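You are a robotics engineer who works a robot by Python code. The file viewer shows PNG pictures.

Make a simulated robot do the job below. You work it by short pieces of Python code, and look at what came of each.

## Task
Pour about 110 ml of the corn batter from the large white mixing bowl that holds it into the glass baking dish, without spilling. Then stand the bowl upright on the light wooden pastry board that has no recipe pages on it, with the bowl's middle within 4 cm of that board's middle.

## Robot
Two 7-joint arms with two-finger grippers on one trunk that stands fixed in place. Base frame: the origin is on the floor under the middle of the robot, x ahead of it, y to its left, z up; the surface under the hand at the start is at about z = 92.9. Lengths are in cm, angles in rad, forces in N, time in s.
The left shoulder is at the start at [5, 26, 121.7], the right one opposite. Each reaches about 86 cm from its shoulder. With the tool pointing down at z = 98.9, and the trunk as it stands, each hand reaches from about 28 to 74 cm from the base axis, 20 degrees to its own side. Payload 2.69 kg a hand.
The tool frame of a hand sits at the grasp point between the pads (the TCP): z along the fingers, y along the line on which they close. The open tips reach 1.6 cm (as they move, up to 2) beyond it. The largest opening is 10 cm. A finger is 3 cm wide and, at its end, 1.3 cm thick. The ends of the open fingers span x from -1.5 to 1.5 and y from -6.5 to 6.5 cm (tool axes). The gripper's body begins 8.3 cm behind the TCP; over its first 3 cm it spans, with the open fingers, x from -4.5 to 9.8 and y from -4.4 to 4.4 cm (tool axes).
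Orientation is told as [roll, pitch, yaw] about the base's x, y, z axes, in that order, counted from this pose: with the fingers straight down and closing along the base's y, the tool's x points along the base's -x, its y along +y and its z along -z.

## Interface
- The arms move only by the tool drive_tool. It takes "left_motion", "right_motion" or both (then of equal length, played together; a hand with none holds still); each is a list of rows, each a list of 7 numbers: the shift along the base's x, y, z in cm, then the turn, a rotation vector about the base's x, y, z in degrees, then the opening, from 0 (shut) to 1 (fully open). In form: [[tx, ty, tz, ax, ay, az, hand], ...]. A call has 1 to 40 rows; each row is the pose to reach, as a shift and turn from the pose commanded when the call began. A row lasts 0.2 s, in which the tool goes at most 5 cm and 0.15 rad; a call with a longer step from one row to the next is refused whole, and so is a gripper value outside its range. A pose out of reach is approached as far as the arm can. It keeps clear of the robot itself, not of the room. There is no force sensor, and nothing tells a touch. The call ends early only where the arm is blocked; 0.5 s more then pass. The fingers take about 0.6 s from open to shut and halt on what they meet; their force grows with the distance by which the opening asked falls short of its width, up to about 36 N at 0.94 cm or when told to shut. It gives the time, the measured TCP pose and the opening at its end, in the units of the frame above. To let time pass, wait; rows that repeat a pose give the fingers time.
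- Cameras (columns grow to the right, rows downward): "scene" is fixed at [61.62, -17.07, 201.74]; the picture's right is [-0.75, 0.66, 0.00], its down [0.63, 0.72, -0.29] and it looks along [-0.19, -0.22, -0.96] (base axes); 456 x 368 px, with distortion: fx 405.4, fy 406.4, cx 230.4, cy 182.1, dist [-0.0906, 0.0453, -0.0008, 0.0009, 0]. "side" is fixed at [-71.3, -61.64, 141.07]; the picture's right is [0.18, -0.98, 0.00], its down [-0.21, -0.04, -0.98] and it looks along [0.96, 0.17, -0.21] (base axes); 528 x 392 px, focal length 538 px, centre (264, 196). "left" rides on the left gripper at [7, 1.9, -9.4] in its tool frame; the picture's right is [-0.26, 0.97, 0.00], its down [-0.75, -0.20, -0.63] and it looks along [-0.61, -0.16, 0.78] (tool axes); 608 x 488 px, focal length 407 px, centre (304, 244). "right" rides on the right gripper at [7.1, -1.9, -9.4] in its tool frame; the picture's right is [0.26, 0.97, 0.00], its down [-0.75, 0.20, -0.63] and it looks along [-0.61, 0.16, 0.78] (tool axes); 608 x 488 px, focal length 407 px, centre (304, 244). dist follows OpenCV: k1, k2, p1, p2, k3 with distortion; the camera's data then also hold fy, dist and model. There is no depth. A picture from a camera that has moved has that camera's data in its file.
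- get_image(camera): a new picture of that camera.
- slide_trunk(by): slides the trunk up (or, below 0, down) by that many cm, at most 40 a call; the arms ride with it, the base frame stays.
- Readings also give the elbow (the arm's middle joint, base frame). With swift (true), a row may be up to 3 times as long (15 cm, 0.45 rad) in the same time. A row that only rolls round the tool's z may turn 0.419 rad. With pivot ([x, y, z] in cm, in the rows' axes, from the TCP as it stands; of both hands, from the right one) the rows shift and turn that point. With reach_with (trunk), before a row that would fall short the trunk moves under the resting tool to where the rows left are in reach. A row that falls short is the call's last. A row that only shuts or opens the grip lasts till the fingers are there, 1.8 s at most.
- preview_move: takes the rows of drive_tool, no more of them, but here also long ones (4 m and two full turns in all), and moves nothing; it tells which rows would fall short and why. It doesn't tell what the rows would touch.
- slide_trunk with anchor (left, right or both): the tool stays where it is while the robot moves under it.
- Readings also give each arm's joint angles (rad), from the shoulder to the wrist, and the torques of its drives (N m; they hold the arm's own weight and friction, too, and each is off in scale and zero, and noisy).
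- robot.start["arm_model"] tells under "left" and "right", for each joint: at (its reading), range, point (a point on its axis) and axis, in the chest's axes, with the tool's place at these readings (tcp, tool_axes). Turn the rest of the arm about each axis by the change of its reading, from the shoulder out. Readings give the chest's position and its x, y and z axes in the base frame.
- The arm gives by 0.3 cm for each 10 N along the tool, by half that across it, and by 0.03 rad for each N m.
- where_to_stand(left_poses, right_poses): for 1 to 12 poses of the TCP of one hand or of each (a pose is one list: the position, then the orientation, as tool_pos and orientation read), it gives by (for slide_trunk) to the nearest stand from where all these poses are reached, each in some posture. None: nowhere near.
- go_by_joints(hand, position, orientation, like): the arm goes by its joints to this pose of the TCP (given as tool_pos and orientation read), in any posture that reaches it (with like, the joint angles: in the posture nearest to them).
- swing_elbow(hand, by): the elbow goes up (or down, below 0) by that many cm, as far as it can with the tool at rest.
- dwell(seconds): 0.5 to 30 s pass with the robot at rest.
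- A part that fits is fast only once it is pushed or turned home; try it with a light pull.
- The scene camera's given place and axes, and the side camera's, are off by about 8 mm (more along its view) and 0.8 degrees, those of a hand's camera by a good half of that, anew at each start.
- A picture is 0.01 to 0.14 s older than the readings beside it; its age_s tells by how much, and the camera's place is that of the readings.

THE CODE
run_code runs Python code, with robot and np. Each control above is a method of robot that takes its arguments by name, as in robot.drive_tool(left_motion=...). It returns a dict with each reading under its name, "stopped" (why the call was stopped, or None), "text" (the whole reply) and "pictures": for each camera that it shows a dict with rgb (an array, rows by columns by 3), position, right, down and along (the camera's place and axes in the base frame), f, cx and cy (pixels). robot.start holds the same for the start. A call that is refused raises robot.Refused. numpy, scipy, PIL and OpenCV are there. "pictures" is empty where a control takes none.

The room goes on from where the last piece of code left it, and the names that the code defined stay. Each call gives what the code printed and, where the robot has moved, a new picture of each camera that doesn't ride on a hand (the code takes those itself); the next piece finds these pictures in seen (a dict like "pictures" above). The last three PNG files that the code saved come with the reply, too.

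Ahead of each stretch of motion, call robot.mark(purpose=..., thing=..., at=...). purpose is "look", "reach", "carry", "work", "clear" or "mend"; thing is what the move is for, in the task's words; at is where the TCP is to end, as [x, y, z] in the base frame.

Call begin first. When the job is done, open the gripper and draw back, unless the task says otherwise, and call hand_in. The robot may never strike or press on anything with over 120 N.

Request:
begin()

```text
The code runs in /workdir/runs/start0.
time: 0.0
left_tool_pos: [37.6, -2.54, 132.58]
left_orientation: [0.001, 0.0, 0.0]
left_finger_gap: 9.99
left_joint angles: [2.295, 0.091, -1.513, 1.337, 2.264, -1.827, 1.36]
left_joint torques: [12.64, 2.67, 6.93, -5.59, -0.15, -0.16, -0.01]
left_elbow: [29.77, 27.14, 143.84]
right_tool_pos: [34.55, -51.03, 134.31]
right_orientation: [-0.003, -0.001, -0.001]
right_finger_gap: 10.0
right_joint angles: [2.171, -0.173, 1.253, 1.471, 0.969, 1.983, 1.613]
right_joint torques: [13.18, -2.76, -6.49, -3.12, -0.04, 0.19, 0.09]
right_elbow: [31.66, -21.9, 140.93]
trunk travel left (down, up): [-27.5, 4.8]
chest position: [-0.11, -0.06, 121.68]
chest axes: [[1.0, -0.0002, 0.0], [0.0002, 1.0, 0.0], [0.0, 0.0, 1.0]]
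at 0 s; pictures: scene, side
```

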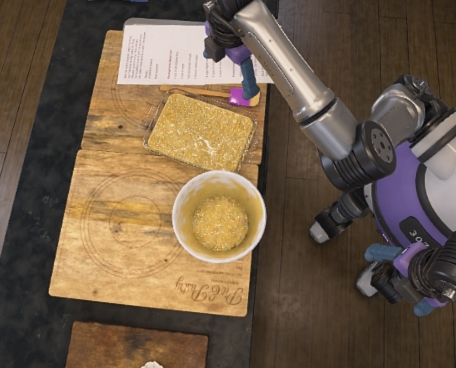

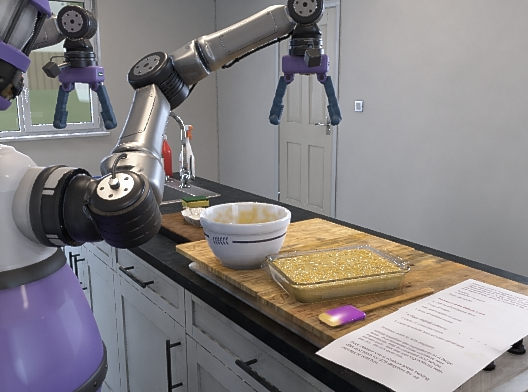

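```python
from PIL import Image
import cv2, json
print(robot.start.keys())
print(robot.start['arm_model'])
P={}
for c in ['scene','side','left','right']:
    r=robot.get_image(camera=c); p=r['pictures'][c]; P[c]=p
    print(c,{k:v for k,v in p.items() if k!='rgb'})
def sv(p,name,s=2,box=None):
    im=Image.fromarray(p['rgb'] if isinstance(p,dict) else p)
    if box: im=im.crop(box)
    im=im.resize((int(im.width*s),int(im.height*s)),Image.LANCZOS); im.save(name)
sv(P['scene'],'a.png',3)
sv(P['left'],'b.png',2)
sv(P['right'],'c.png',2)
```

```text
dict_keys(['stopped', 'text', 'time', 'left_tool_pos', 'left_orientation', 'left_finger_gap', 'left_joint angles', 'left_joint torques', 'left_elbow', 'right_tool_pos', 'right_orientation', 'right_finger_gap', 'right_joint angles', 'right_joint torques', 'right_elbow', 'trunk travel left (down, up)', 'chest position', 'chest axes', 'pictures', 'arm_model'])
{'left': {'at': [2.29563, 0.09076, -1.5139, 1.3364, 2.26422, -1.82666, 1.36014], 'range': [[-1.15192, 2.96706], [-0.40143, 2.56563], [-2.56563, 2.56563], [0.03491, 2.51327], [-2.86234, 2.86234], [-2.00713, 2.00713], [-3.00197, 3.00197]], 'point': [[5.0, 19.14, 0.0], [5.0, 26.0, 0.0], [12.38, 26.9, 6.54], [29.66, 27.0, 22.0], [33.17, 17.95, 25.83], [37.57, -2.63, 31.33], [37.57, -2.63, 25.83]], 'axis': [[0.0, -1.0, 0.0], [-0.6631, 0.0, 0.7486], [-0.7455, -0.0907, -0.6603], [0.6658, -0.0567, -0.7439], [-0.2023, 0.946, -0.2532], [-0.9779, -0.2092, -0.0001], [-0.0001, 0.0001, 1.0]], 'slides': [False, False, False, False, False, False, False], 'tcp': [37.57, -2.63, 10.83], 'tool_axes': [[-1.0, 0.0, -0.0001], [0.0, 1.0, -0.0001], [0.0001, -0.0001, -1.0]]}, 'right': {'at': [2.17154, -0.17261, 1.2535, 1.47184, 0.96796, 1.98357, 1.61303], 'range': [[-1.15192, 2.96706], [-0.40143, 2.56563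], [-2.56563, 2.56563], [0.03491, 2.51327], [-2.86234, 2.86234], [-2.00713, 2.00713], [-3.00197, 3.00197]], 'point': [[5.0, -19.14, 0.0], [5.0, -26.0, 0.0], [13.05, -24.3, 5.51], [31.73, -22.2, 19.08], [33.76, -31.04, 24.24], [34.6, -50.93, 33.01], [34.61, -50.95, 27.51]], 'axis': [[0.0, -1.0, 0.0], [0.5653, 0.0, -0.8249], [0.8126, 0.1718, 0.5568], [0.5813, -0.3074, -0.7534], [0.0388, -0.9144, 0.403], [0.9991, 0.0427, 0.0007], [0.0008, -0.0021, -1.0]], 'slides': [False, False, False, False, False, False, False], 'tcp': [34.62, -50.98, 12.51], 'tool_axes': [[-1.0, -0.0005, -0.0008], [-0.0005, 1.0, -0.0021], [0.0008, -0.0021, -1.0]]}}
scene {'position': array([ 61.62, -17.07, 201.74]), 'right': array([-0.7539,  0.657 ,  0.    ]), 'down': array([ 0.6296,  0.7225, -0.2856]), 'along': array([-0.1877, -0.2153, -0.9583]), 'f': 405.4, 'cx': 230.4, 'cy': 182.1, 'fy': 406.4, 'dist': array([-0.0906,  0.0453, -0.0008,  0.0009,  0.    ]), 'model': 'radial', 'age_s': 0.074}
side {'position': array([-71.3 , -61.64, 141.07]), 'right': array([ 0.1778, -0.9841,  0.    ]), 'down': array([-0.207 , -0.0374, -0.9776]), 'along': array([ 0.962 ,  0.1738, -0.2104]), 'f': 538.5, 'cx': 264.0, 'cy': 196.0, 'age_s': 0.088}
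left {'position': array([ 30.54,  -0.74, 142.  ]), 'right': array([ 2.582e-01,  9.661e-01, -1.000e-04]), 'down': array([ 0.7501, -0.2004,  0.6303]), 'along': array([ 0.6088, -0.1627, -0.7764]), 'f': 406.7, 'cx': 304.0, 'cy': 244.0, 'age_s': 0.028}
right {'position': array([ 27.75, -52.92, 143.67]), 'right': array([-0.2585,  0.966 , -0.0022]), 'down': array([0.7493, 0.202 , 0.6307]), 'along': array([ 0.6097,  0.1614, -0.776 ]), 'f': 406.7, 'cx': 304.0, 'cy': 244.0, 'age_s': 0.024}
at 0 s; pictures: a.png, b.png, c.png
```

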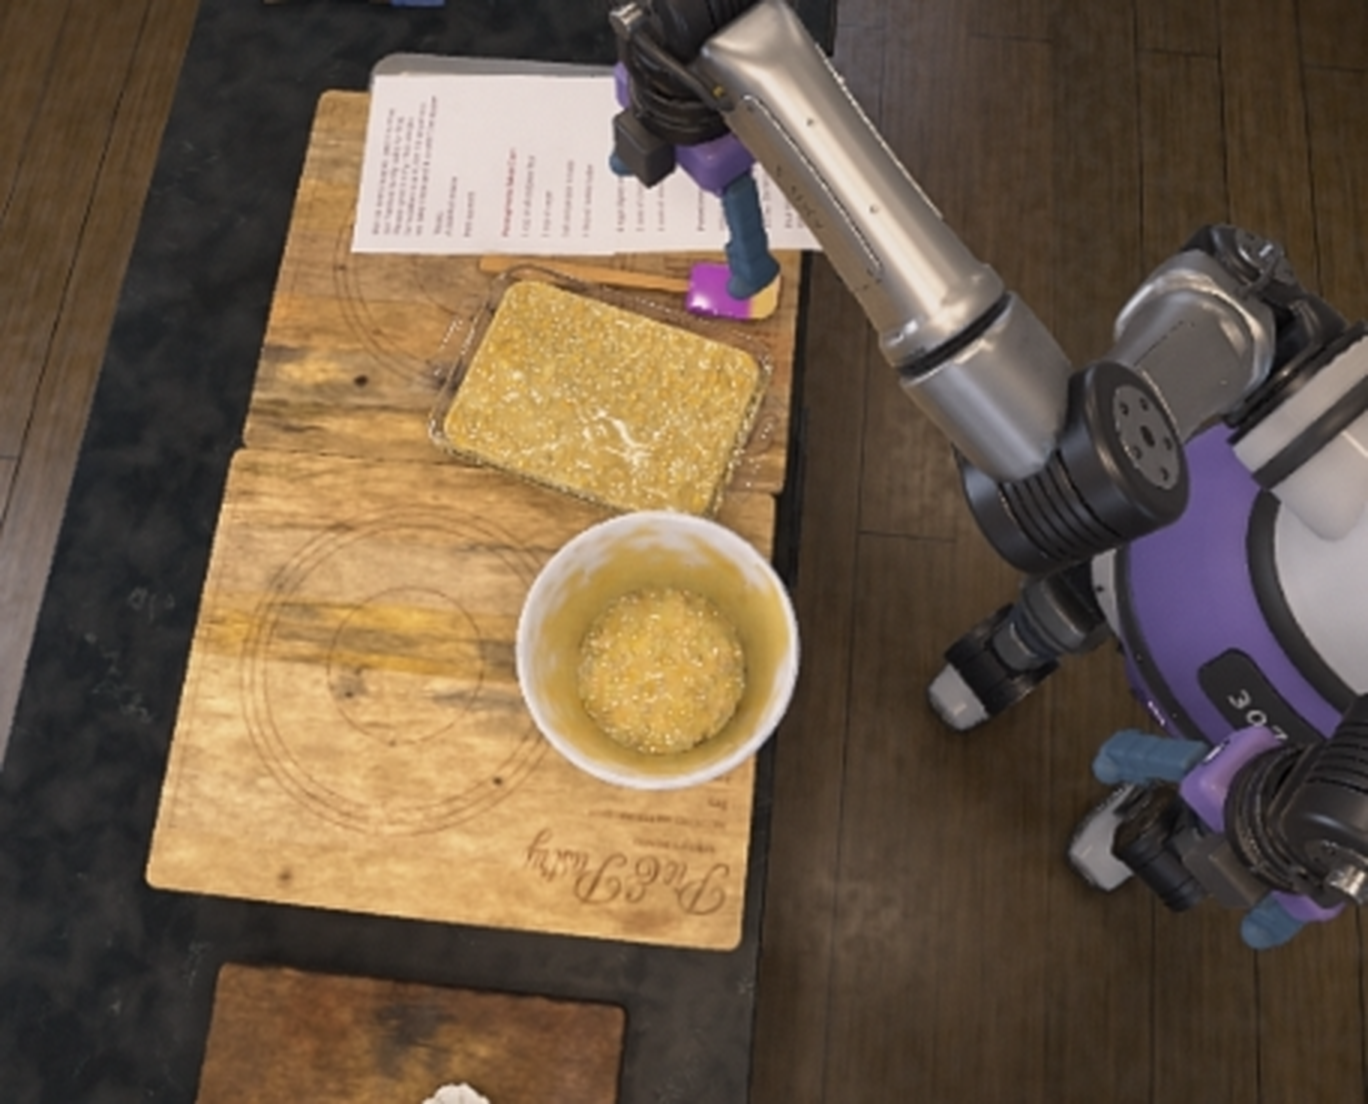

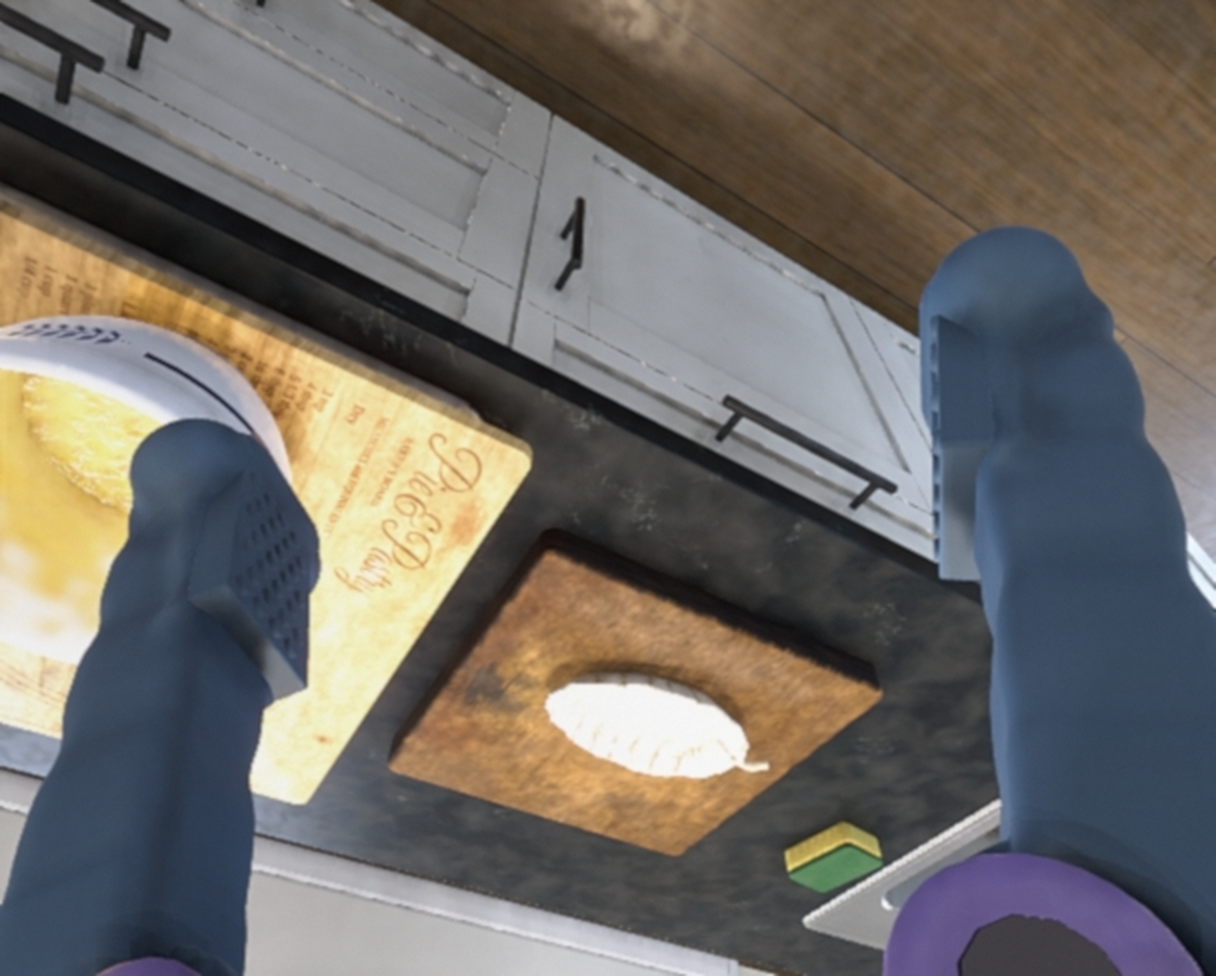

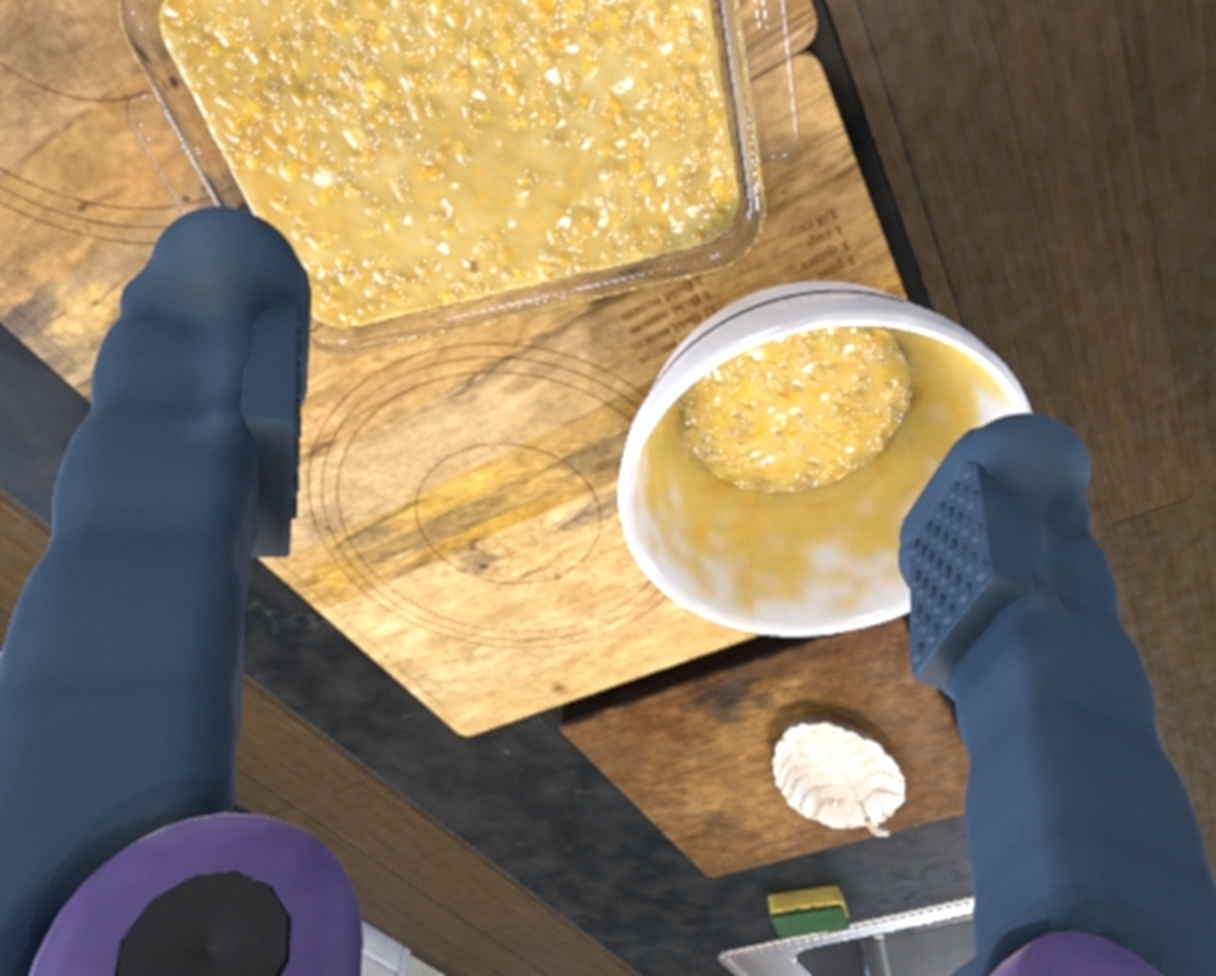

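```python
def ray(p,u,v):
    if 'dist' in p:
        K=np.array([[p['f'],0,p['cx']],[0,p['fy'],p['cy']],[0,0,1]])
        xy=cv2.undistortPoints(np.array([[[u,v]]],float),K,np.array(p['dist'],float))[0,0]
    else: xy=np.array([(u-p['cx'])/p['f'],(v-p['cy'])/p['f']])
    d=p['along']+xy[0]*p['right']+xy[1]*p['down']
    return np.array(p['position'],float),d/np.linalg.norm(d)
def onz(p,u,v,z):
    o,d=ray(p,u,v); return o+d*(z-o[2])/d[2]
def proj(p,X):
    X=np.atleast_2d(np.array(X,float))-p['position']
    c=np.stack([X@p['right'],X@p['down'],X@p['along']],1)
    x=c[:,0]/c[:,2]; y=c[:,1]/c[:,2]
    if 'dist' in p:
        k1,k2,p1,p2,k3=p['dist']; r2=x*x+y*y; g=1+k1*r2+k2*r2*r2+k3*r2**3
        xd=x*g+2*p1*x*y+p2*(r2+2*x*x); yd=y*g+p1*(r2+2*y*y)+2*p2*x*y
        return np.stack([p['cx']+p['f']*xd,p['cy']+p['fy']*yd],1)
    return np.stack([p['cx']+p['f']*x,p['cy']+p['f']*y],1)
def tri(obs):
    A=np.zeros((3,3));b=np.zeros(3)
    for p,u,v in obs:
        o,d=ray(p,u,v);M=np.eye(3)-np.outer(d,d);A+=M;b+=M@o
    X=np.linalg.solve(A,b)
    return X,[np.round(proj(p,X)[0]-[u,v],1) for p,u,v in obs]
def crop(p,name,box,s,grid=10,pts=None):
    rgb=p['rgb'] if isinstance(p,dict) else p
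    im=np.array(Image.fromarray(rgb).crop(box).resize((int((box[2]-box[0])*s),int((box[3]-box[1])*s)),Image.BICUBIC)).copy()
    if grid:
        for x in range((box[0]//grid+1)*grid,box[2],grid):
            X=int((x-box[0]+.5)*s); cv2.line(im,(X,0),(X,8),(0,255,0),1); cv2.putText(im,str(x),(X-10,20),0,0.35,(0,255,0),1)
        for y in range((box[1]//grid+1)*grid,box[3],grid):
            Y=int((y-box[1]+.5)*s); cv2.line(im,(0,Y),(8,Y),(0,255,0),1); cv2.putText(im,str(y),(10,Y+4),0,0.35,(0,255,0),1)
    if pts is not None:
        for q,col in pts:
            for u,v in q:
                if np.isfinite(u) and abs(u)<5000 and abs(v)<5000: cv2.circle(im,(int((u-box[0]+.5)*s),int((v-box[1]+.5)*s)),1,col,-1)
    Image.fromarray(im).save(name)
crop(P['side'],'a.png',(180,180,430,340),5.5)
crop(P['scene'],'b.png',(135,80,285,275),6)
crop(P['right'],'c.png',(290,120,540,330),5)
```

```text
at 0 s; pictures: a.png, b.png, c.png
```

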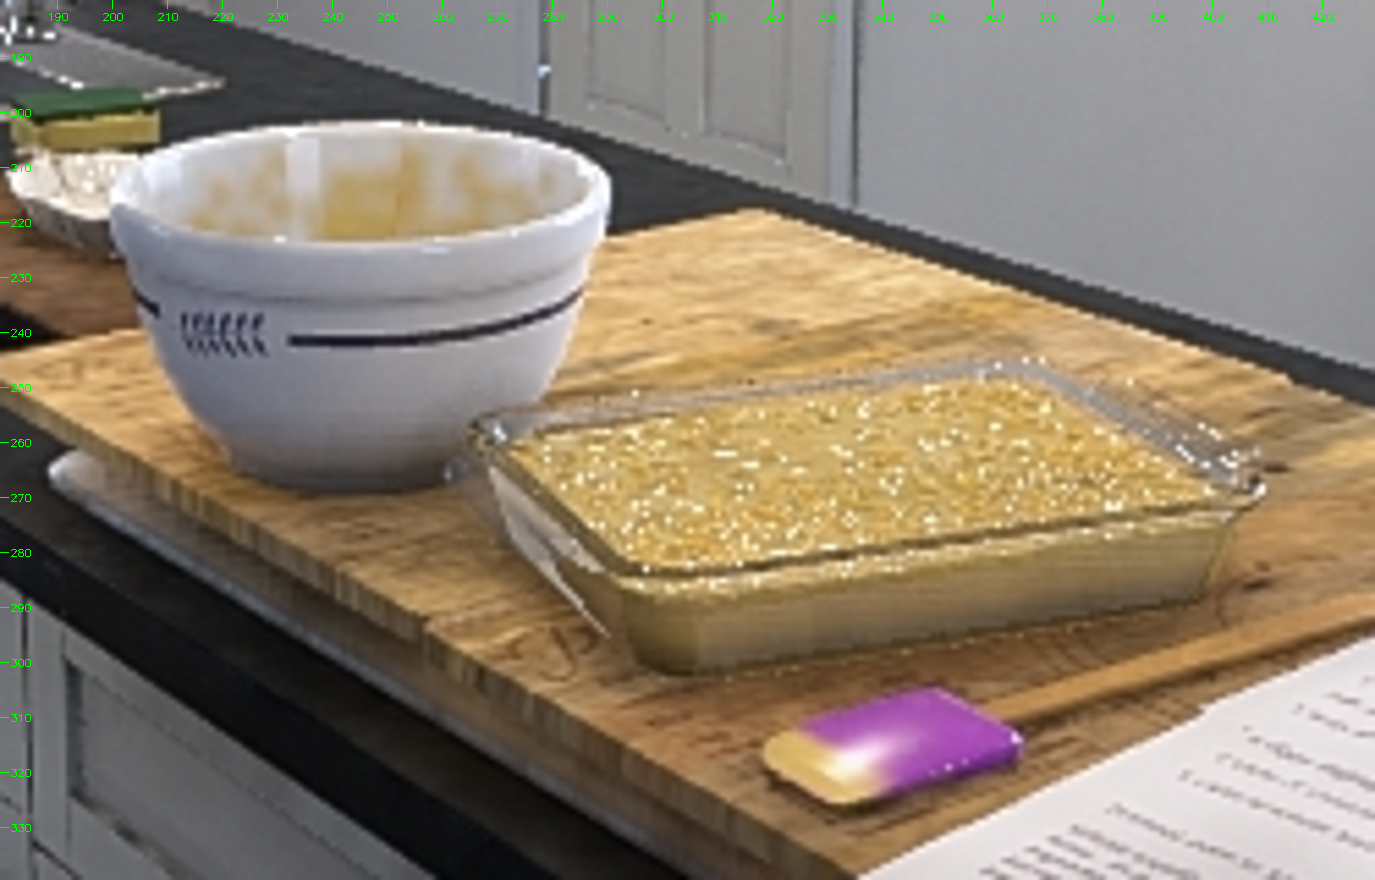

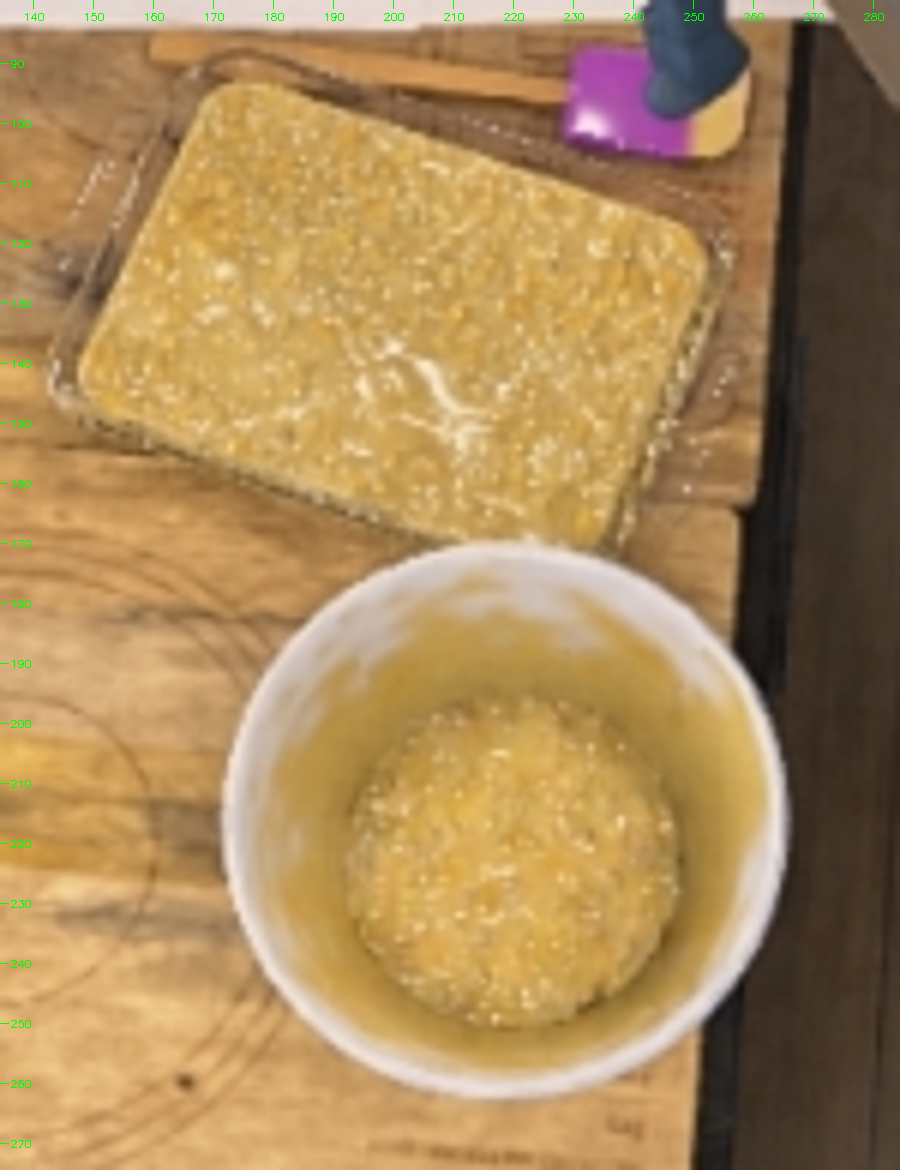

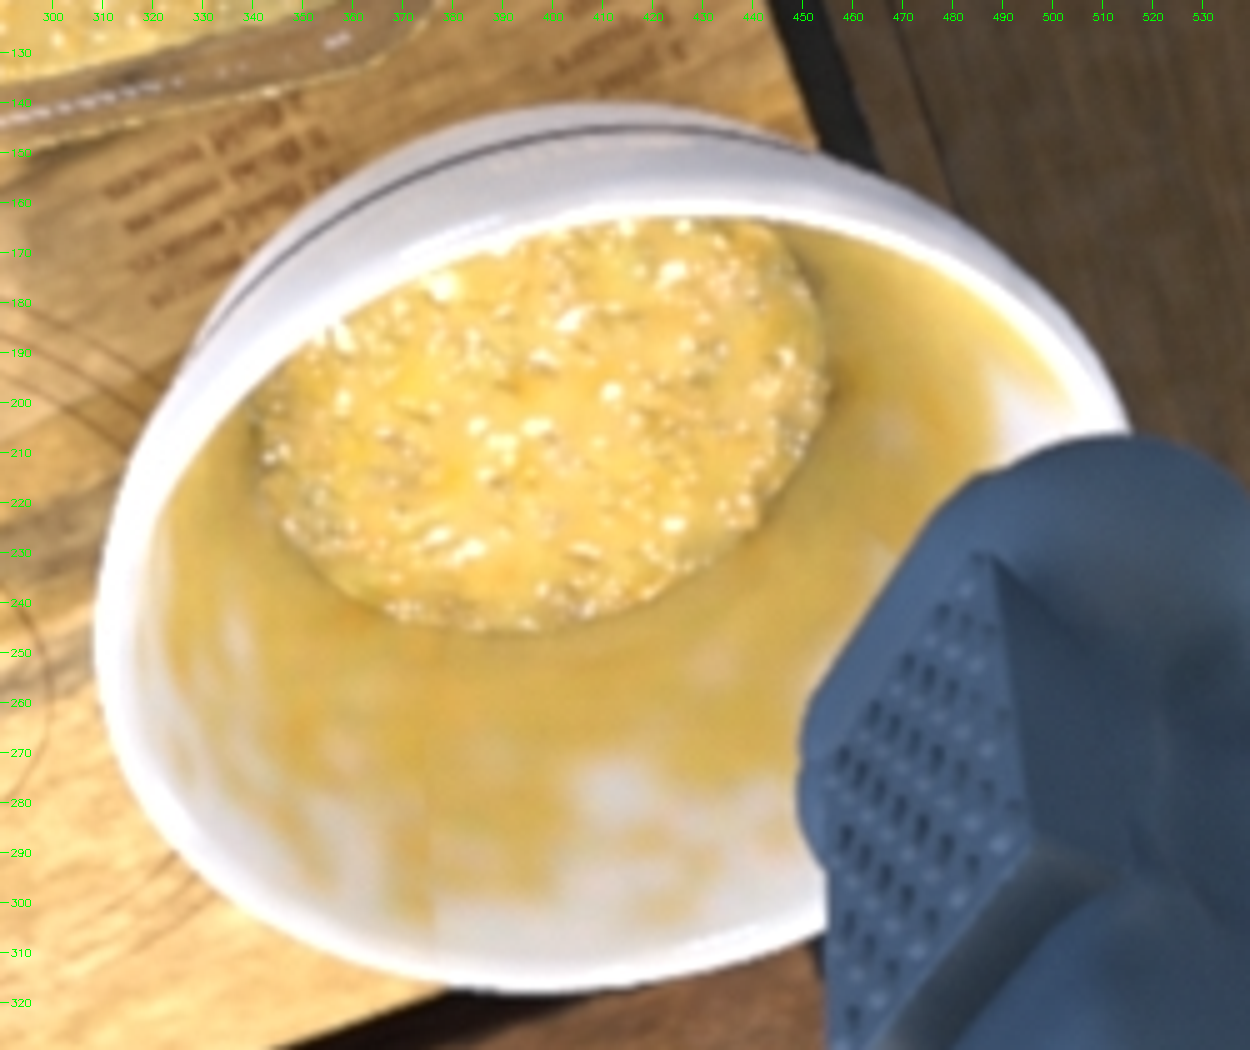

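```python
crop(P['scene'],'a.png',(30,130,280,368),5,grid=10)
crop(P['left'],'b.png',(0,90,300,420),4,grid=20)
crop(P['right'],'c.png',(100,0,470,450),3,grid=20)
```

```text
at 0 s; pictures: a.png, b.png, c.png
```

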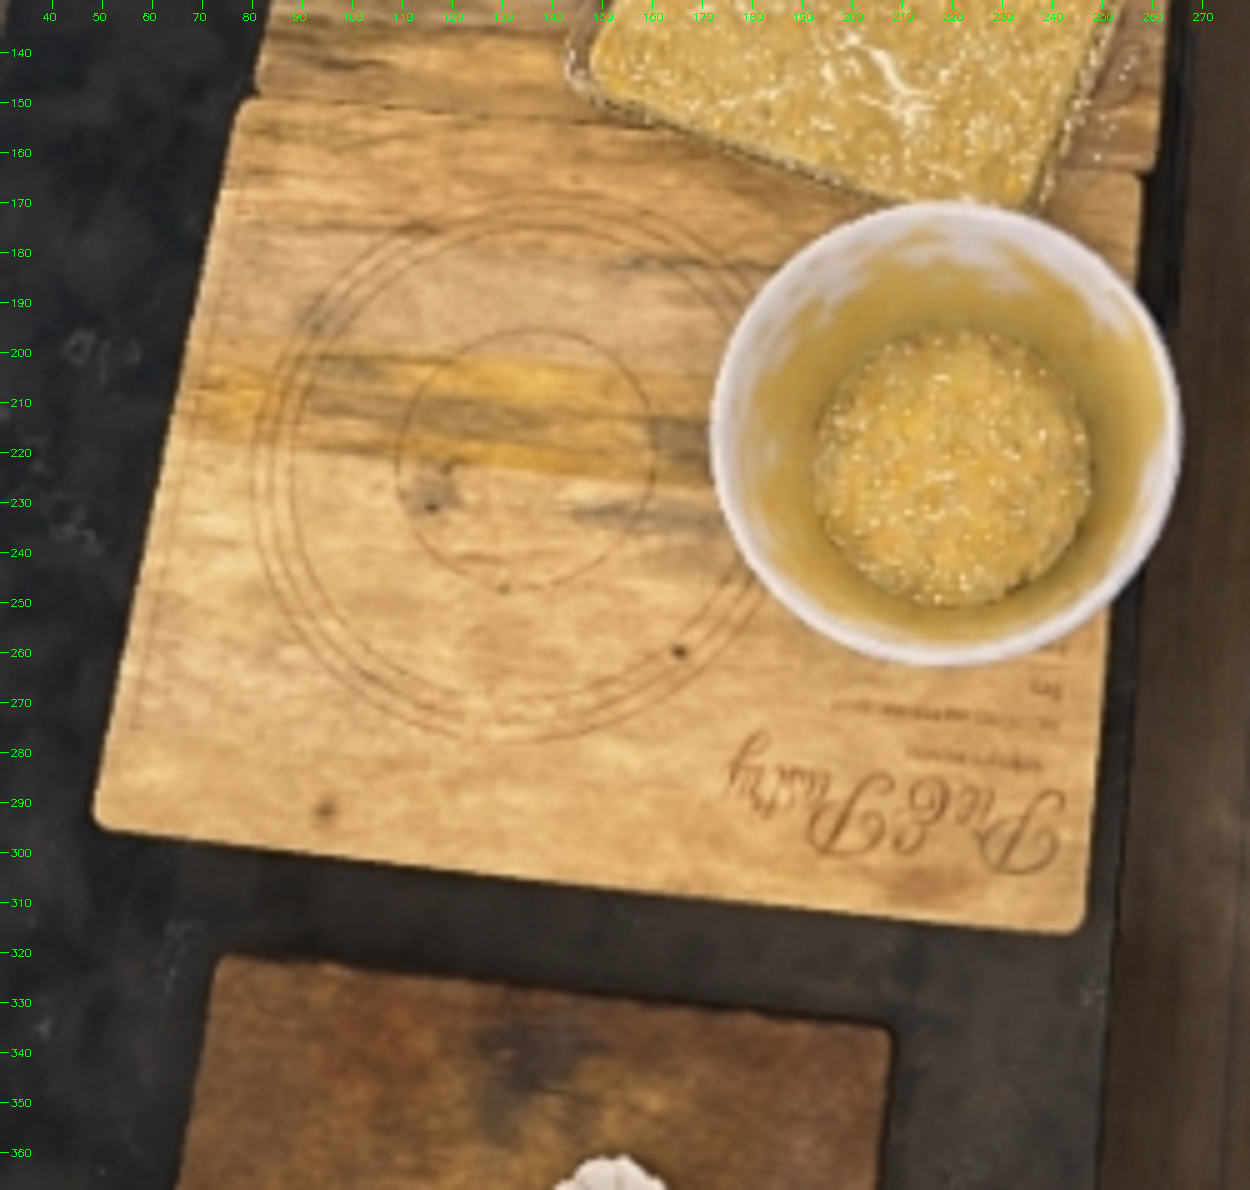

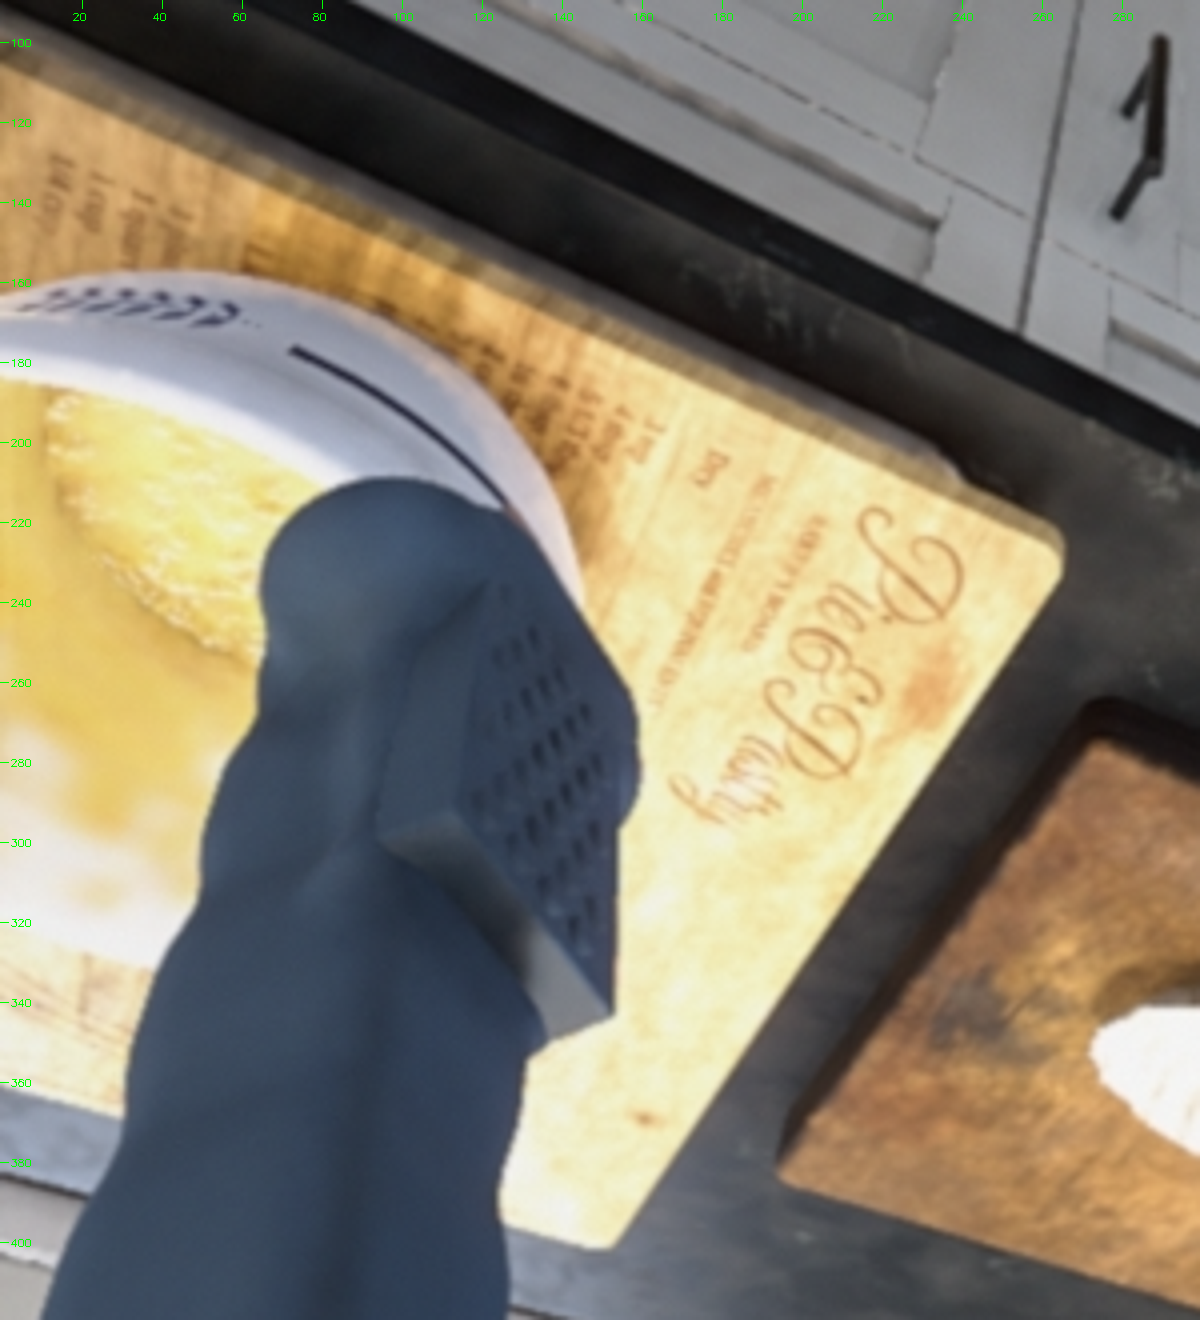

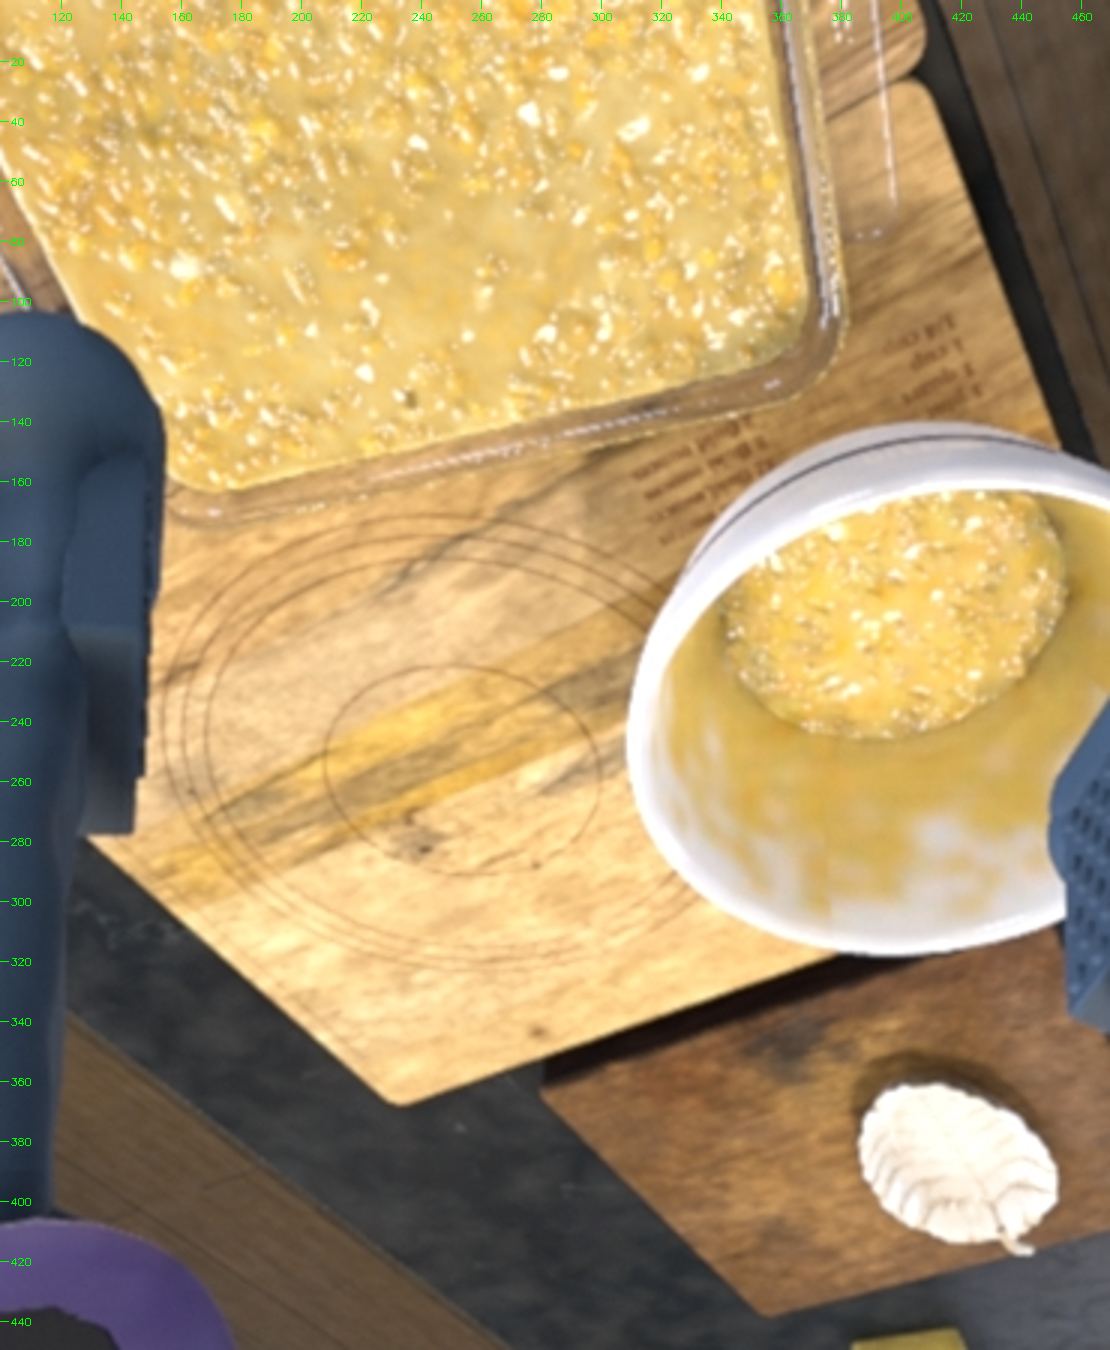

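```python
from scipy.optimize import least_squares
from scipy.spatial.transform import Rotation as Rot
def cp(box,s,pts): return np.array([[box[0]+x/s-.5,box[1]+y/s-.5] for x,y in pts])
F={'A':{'scene':(94.5,291.5),'left':(160.5,369),'right':(278.8,343.2)},
'B':{'scene':(115.7,231.1),'right':(241.2,282.5)},
'C':{'scene':(130.3,247.3),'right':(278.2,287.8)},
'FL':{'scene':(47.5,294.7),'left':(151.3,402.8),'right':(232.2,369.2),'side':(316.8,217.1)},
'NL':{'scene':(246.3,317.1),'left':(269,228.5)},
'NR':{'scene':(258.5,164.3),'right':(406.8,24.2),'side':(256.8,291.9)},
'Dry':{'scene':(238.7,267.5),'left':(177.5,207)},
'D1':{'scene':(73.1,320.1),'left':(193.3,383.3),'right':(279.5,364.5)},
'D2':{'scene':(208.3,335.5),'left':(273.8,273.3)},
'D3':{'right':(354.5,439.2),'left':(338.5,427.5)}}
for k,o in F.items():
    X,e=tri([(P[c],*uv) for c,uv in o.items()]); print(k,X.round(1),e)
# bowl rim outer silhouettes
rim={'scene':cp((135,80),6,[(222,820),(240,725),(290,642),(370,580),(450,548),(520,540),(600,555),(680,601),(745,680),(780,760),(790,830),(775,915),(740,985),(690,1040),(600,1085),(510,1098),(420,1084),(340,1045),(270,965),(235,895)]),
'right':cp((290,120),5,[(95,650),(108,740),(160,832),(250,912),(380,970),(520,995),(660,985),(800,945),(1128,425),(105,550)]),
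'side':cp((180,180),5.5,[(110,205),(130,168),(200,138),(290,123),(380,120),(470,127),(560,145),(600,165),(611,190)])}
pool={'scene':cp((135,80),6,[(347,860),(360,790),(410,730),(470,702),(530,697),(600,720),(655,775),(680,860),(665,935),(615,995),(520,1027),(440,1012),(385,965),(355,905)]),
'right':cp((290,120),5,[(253,440),(272,520),(330,585),(420,622),(520,632),(620,612),(710,565),(780,495),(822,420),(826,340),(805,270)]),
'left':cp((0,90),4,[(47,430),(62,495),(110,560),(170,615),(240,660)])}
def adj(p,d):
    q=dict(p); R=Rot.from_rotvec(d[3:]).as_matrix()
    q['position']=p['position']+d[:3]
    for k in ['right','down','along']: q[k]=R@p[k]
    return q
cams=['scene','side','left','right']; keys=list(F)
th=np.linspace(0,2*np.pi,720,endpoint=False)
def circ(c,r): return np.stack([c[0]+r*np.cos(th),c[1]+r*np.sin(th),c[2]+0*th],1)
def raydist(p,uv,C):
    out=[]
    for u,v in uv:
        o,d=ray(p,u,v); w=C-o; t=w@d; ds=np.linalg.norm(w-np.outer(t,d),axis=1); i=ds.argmin(); out.append((ds[i],t[i]))
    return np.array(out)
def unpack(x):
    Q={c:adj(P[c],x[6*i:6*i+6]) for i,c in enumerate(cams)}
    X=x[24:24+3*len(keys)].reshape(-1,3); b=x[24+3*len(keys):]
    return Q,X,b
def planeres(p,uv,c,r):
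    return np.array([ (np.linalg.norm(onz(p,u,v,c[2])[:2]-c[:2])-r) for u,v in uv])
def res(x):
    Q,X,b=unpack(x); r=[]
    for i,c in enumerate(cams):
        s=1 if i<2 else .6
        r+=list(x[6*i:6*i+3]/(.55*s))+list(x[6*i+3:6*i+6]/(np.radians(.5)*s))
    for k,Xk in zip(keys,X):
        for c,uv in F[k].items(): r+=list((proj(Q[c],Xk)[0]-uv)/0.7)
    for k in ['A','B','C','FL','NL','NR','Dry']: r.append((X[keys.index(k),2]-b[7])/.05)
    C=circ(b[:3],b[3])
    for c,uv in rim.items():
        d=raydist(Q[c],uv,C); r+=list((d[:,0]-b[4])/d[:,1]*Q[c]['f']/.7)
    r.append((b[4]-.4)/.1)
    for c,uv in pool.items():
        r+=list(planeres(Q[c],uv,np.array([b[0],b[1],b[5]]),b[6])/.2)
    return np.array(r)
X0=np.array([tri([(P[c],*uv) for c,uv in F[k].items()])[0] for k in keys])
c0=onz(P['scene'],219,216,108);print(c0)
x0=np.r_[np.zeros(24),X0.ravel(),c0,10.5,.4,97,7,95]
s=least_squares(res,x0); Q,X,b=unpack(s.x); xs=s.x.copy()
print(s.cost,len(s.fun)); print(s.x[:24].reshape(4,6).round(3)); print(dict(zip(keys,X.round(1).tolist()))); print(b.round(2))
print(s.fun.round(1))
```

```text
A [ 85.5 -41.8  99.2] [array([-1.7, -2.6]), array([ 2.6, -0.5]), array([2.2, 0.1])]
B [ 72.7 -50.4  98.6] [array([-2.1, -1.2]), array([ 4. , -1.2])]
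C [ 72.4 -44.6  98.5] [array([-2.3, -1.1]), array([ 4. , -1.3])]
FL [ 95.2 -48.7  99. ] [array([-1.4, -1.9]), array([ 3.1, -2.1]), array([ 1.2, -1.6]), array([ 0.3, -1.7])]
NL [ 60.6 -12.7  99.4] [array([-0.9, -3.5]), array([6.4, 1.1])]
NR [ 32.9 -40.4  97.5] [array([-4.9, -1.3]), array([ 5.1, -5.5]), array([-4.1,  0.2])]
Dry [ 54.2 -22.6 100. ] [array([-0.1, -3. ]), array([5.9, 1.6])]
D1 [ 94.2 -39.9  97.3] [array([-1.1, -2. ]), array([2. , 0.4]), array([ 1.3, -0.6])]
D2 [ 70.6 -15.4  96.9] [array([-0.9, -3.3]), array([5.3, 0.8])]
D3 [118.5 -16.3  97.6] [array([ 0.1, -0.9]), array([0.2, 1. ])]
[ 50.74823217 -33.62673093 108.        ]
23.70338178552733 151
[[ 0.325 -0.569  0.025 -0.009 -0.001  0.018]
 [ 0.075  0.547  0.168  0.002  0.004 -0.008]
 [ 0.119  0.121 -0.111  0.006  0.005  0.005]
 [-0.263 -0.113  0.042 -0.01   0.005 -0.001]]
{'A': [86.8, -42.4, 97.6], 'B': [73.5, -51.5, 97.6], 'C': [73.1, -45.6, 97.6], 'FL': [96.8, -49.4, 97.6], 'NL': [61.3, -13.3, 97.6], 'NR': [33.0, -41.3, 97.6], 'Dry': [54.9, -23.7, 97.6], 'D1': [95.7, -40.4, 95.6], 'D2': [71.5, -15.9, 95.1], 'D3': [120.9, -15.8, 95.5]}
[ 51.45 -35.12 109.79  10.83   0.19 100.49   7.11  97.59]
[ 0.6 -1.   0.  -1.  -0.1  2.   0.1  1.   0.3  0.2  0.4 -0.9  0.4  0.4
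 -0.3  1.2  0.9  1.  -0.8 -0.3  0.1 -1.9  1.  -0.2  0.1 -0.2  0.  -0.5
 -0.1  0.6  0.3 -0.4  0.   0.5  0.1 -0.4  0.1  0.3 -0.1  0.3  0.9 -0.9
 -0.3 -0.5  1.1  0.   0.3 -0.2  0.   0.2 -0.5  0.1 -0.3 -0.3 -0.9 -0.8
  0.1 -0.1  0.   0.1  0.6  0.8 -0.3  0.5 -0.3 -0.5  0.  -0.1  0.   0.
  0.  -0.2  0.   0.2 -0.  -0.1 -0.1  0.5 -0.1 -0.2 -0.   0.   0.  -0.2
 -0.8 -0.3  0.2  0.  -0.7 -0.3 -0.9 -0.4  0.1  0.7  1.2  0.2 -0.5 -0.8
 -0.6 -0.8 -0.7 -0.2  0.2 -0.5 -0.8 -0.5  0.6  0.7  0.5 -0.8  1.2 -0.
 -0.3 -0.2  0.5  0.5  0.  -0.1 -0.1  0.2 -2.1 -0.2  0.7  0.5  0.1 -0.
 -0.2 -0.5 -0.4  0.1  0.2 -0.1  0.2 -0.5 -0.7 -0.3  0.4  0.5 -0.2 -0.1
  0.   0.1  0.1  0.6  0.1  0.1  0.1 -0.  -0.9 -0.6  0.9]
at 0 s; pictures: none, as the robot has not moved
```

```python
zb=b[7]; bc=b[:2].copy()
cor=np.array([X[keys.index(k)] for k in ['FL','NL','NR']]+[onz(Q['scene'],77.5,149.1,zb)])
print('board',cor.round(1),cor.mean(0).round(2)); BM=cor.mean(0)
crop(P['side'],'a.png',(192,194,300,276),12,grid=5)
dish={'scene':cp((135,80),6,[(222,68),(722,238),(603,572),(66,398)])}
# batter corners in dish (virtual)
for z in [101,101.5,102]:
    print(z,[onz(Q['scene'],u,v,z).round(1)[:2] for u,v in dish['scene']])
    print('  right',[onz(Q['right'],u,v,z).round(1)[:2] for u,v in [(371,115),(160,167.5)]])
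crop(P['scene'],'b.png',(165,162,275,270),10,grid=5)
```

```text
board [[ 96.8 -49.4  97.6]
 [ 61.3 -13.3  97.6]
 [ 33.  -41.3  97.6]
 [ 68.5 -77.3  97.6]] [ 64.9  -45.35  97.6 ]
101 [array([ 38.1, -72.7]), array([ 26., -51.]), array([ 40.5, -42.3]), array([ 53.6, -64. ])]
  right [array([ 41.6, -42.3]), array([ 54. , -63.9])]
101.5 [array([ 38.2, -72.4]), array([ 26.2, -50.8]), array([ 40.6, -42.2]), array([ 53.6, -63.8])]
  right [array([ 41.5, -42.4]), array([ 53.7, -63.8])]
102 [array([ 38.3, -72.1]), array([ 26.4, -50.6]), array([ 40.7, -42. ]), array([ 53.6, -63.6])]
  right [array([ 41.3, -42.5]), array([ 53.4, -63.7])]
at 0 s; pictures: a.png, b.png
```

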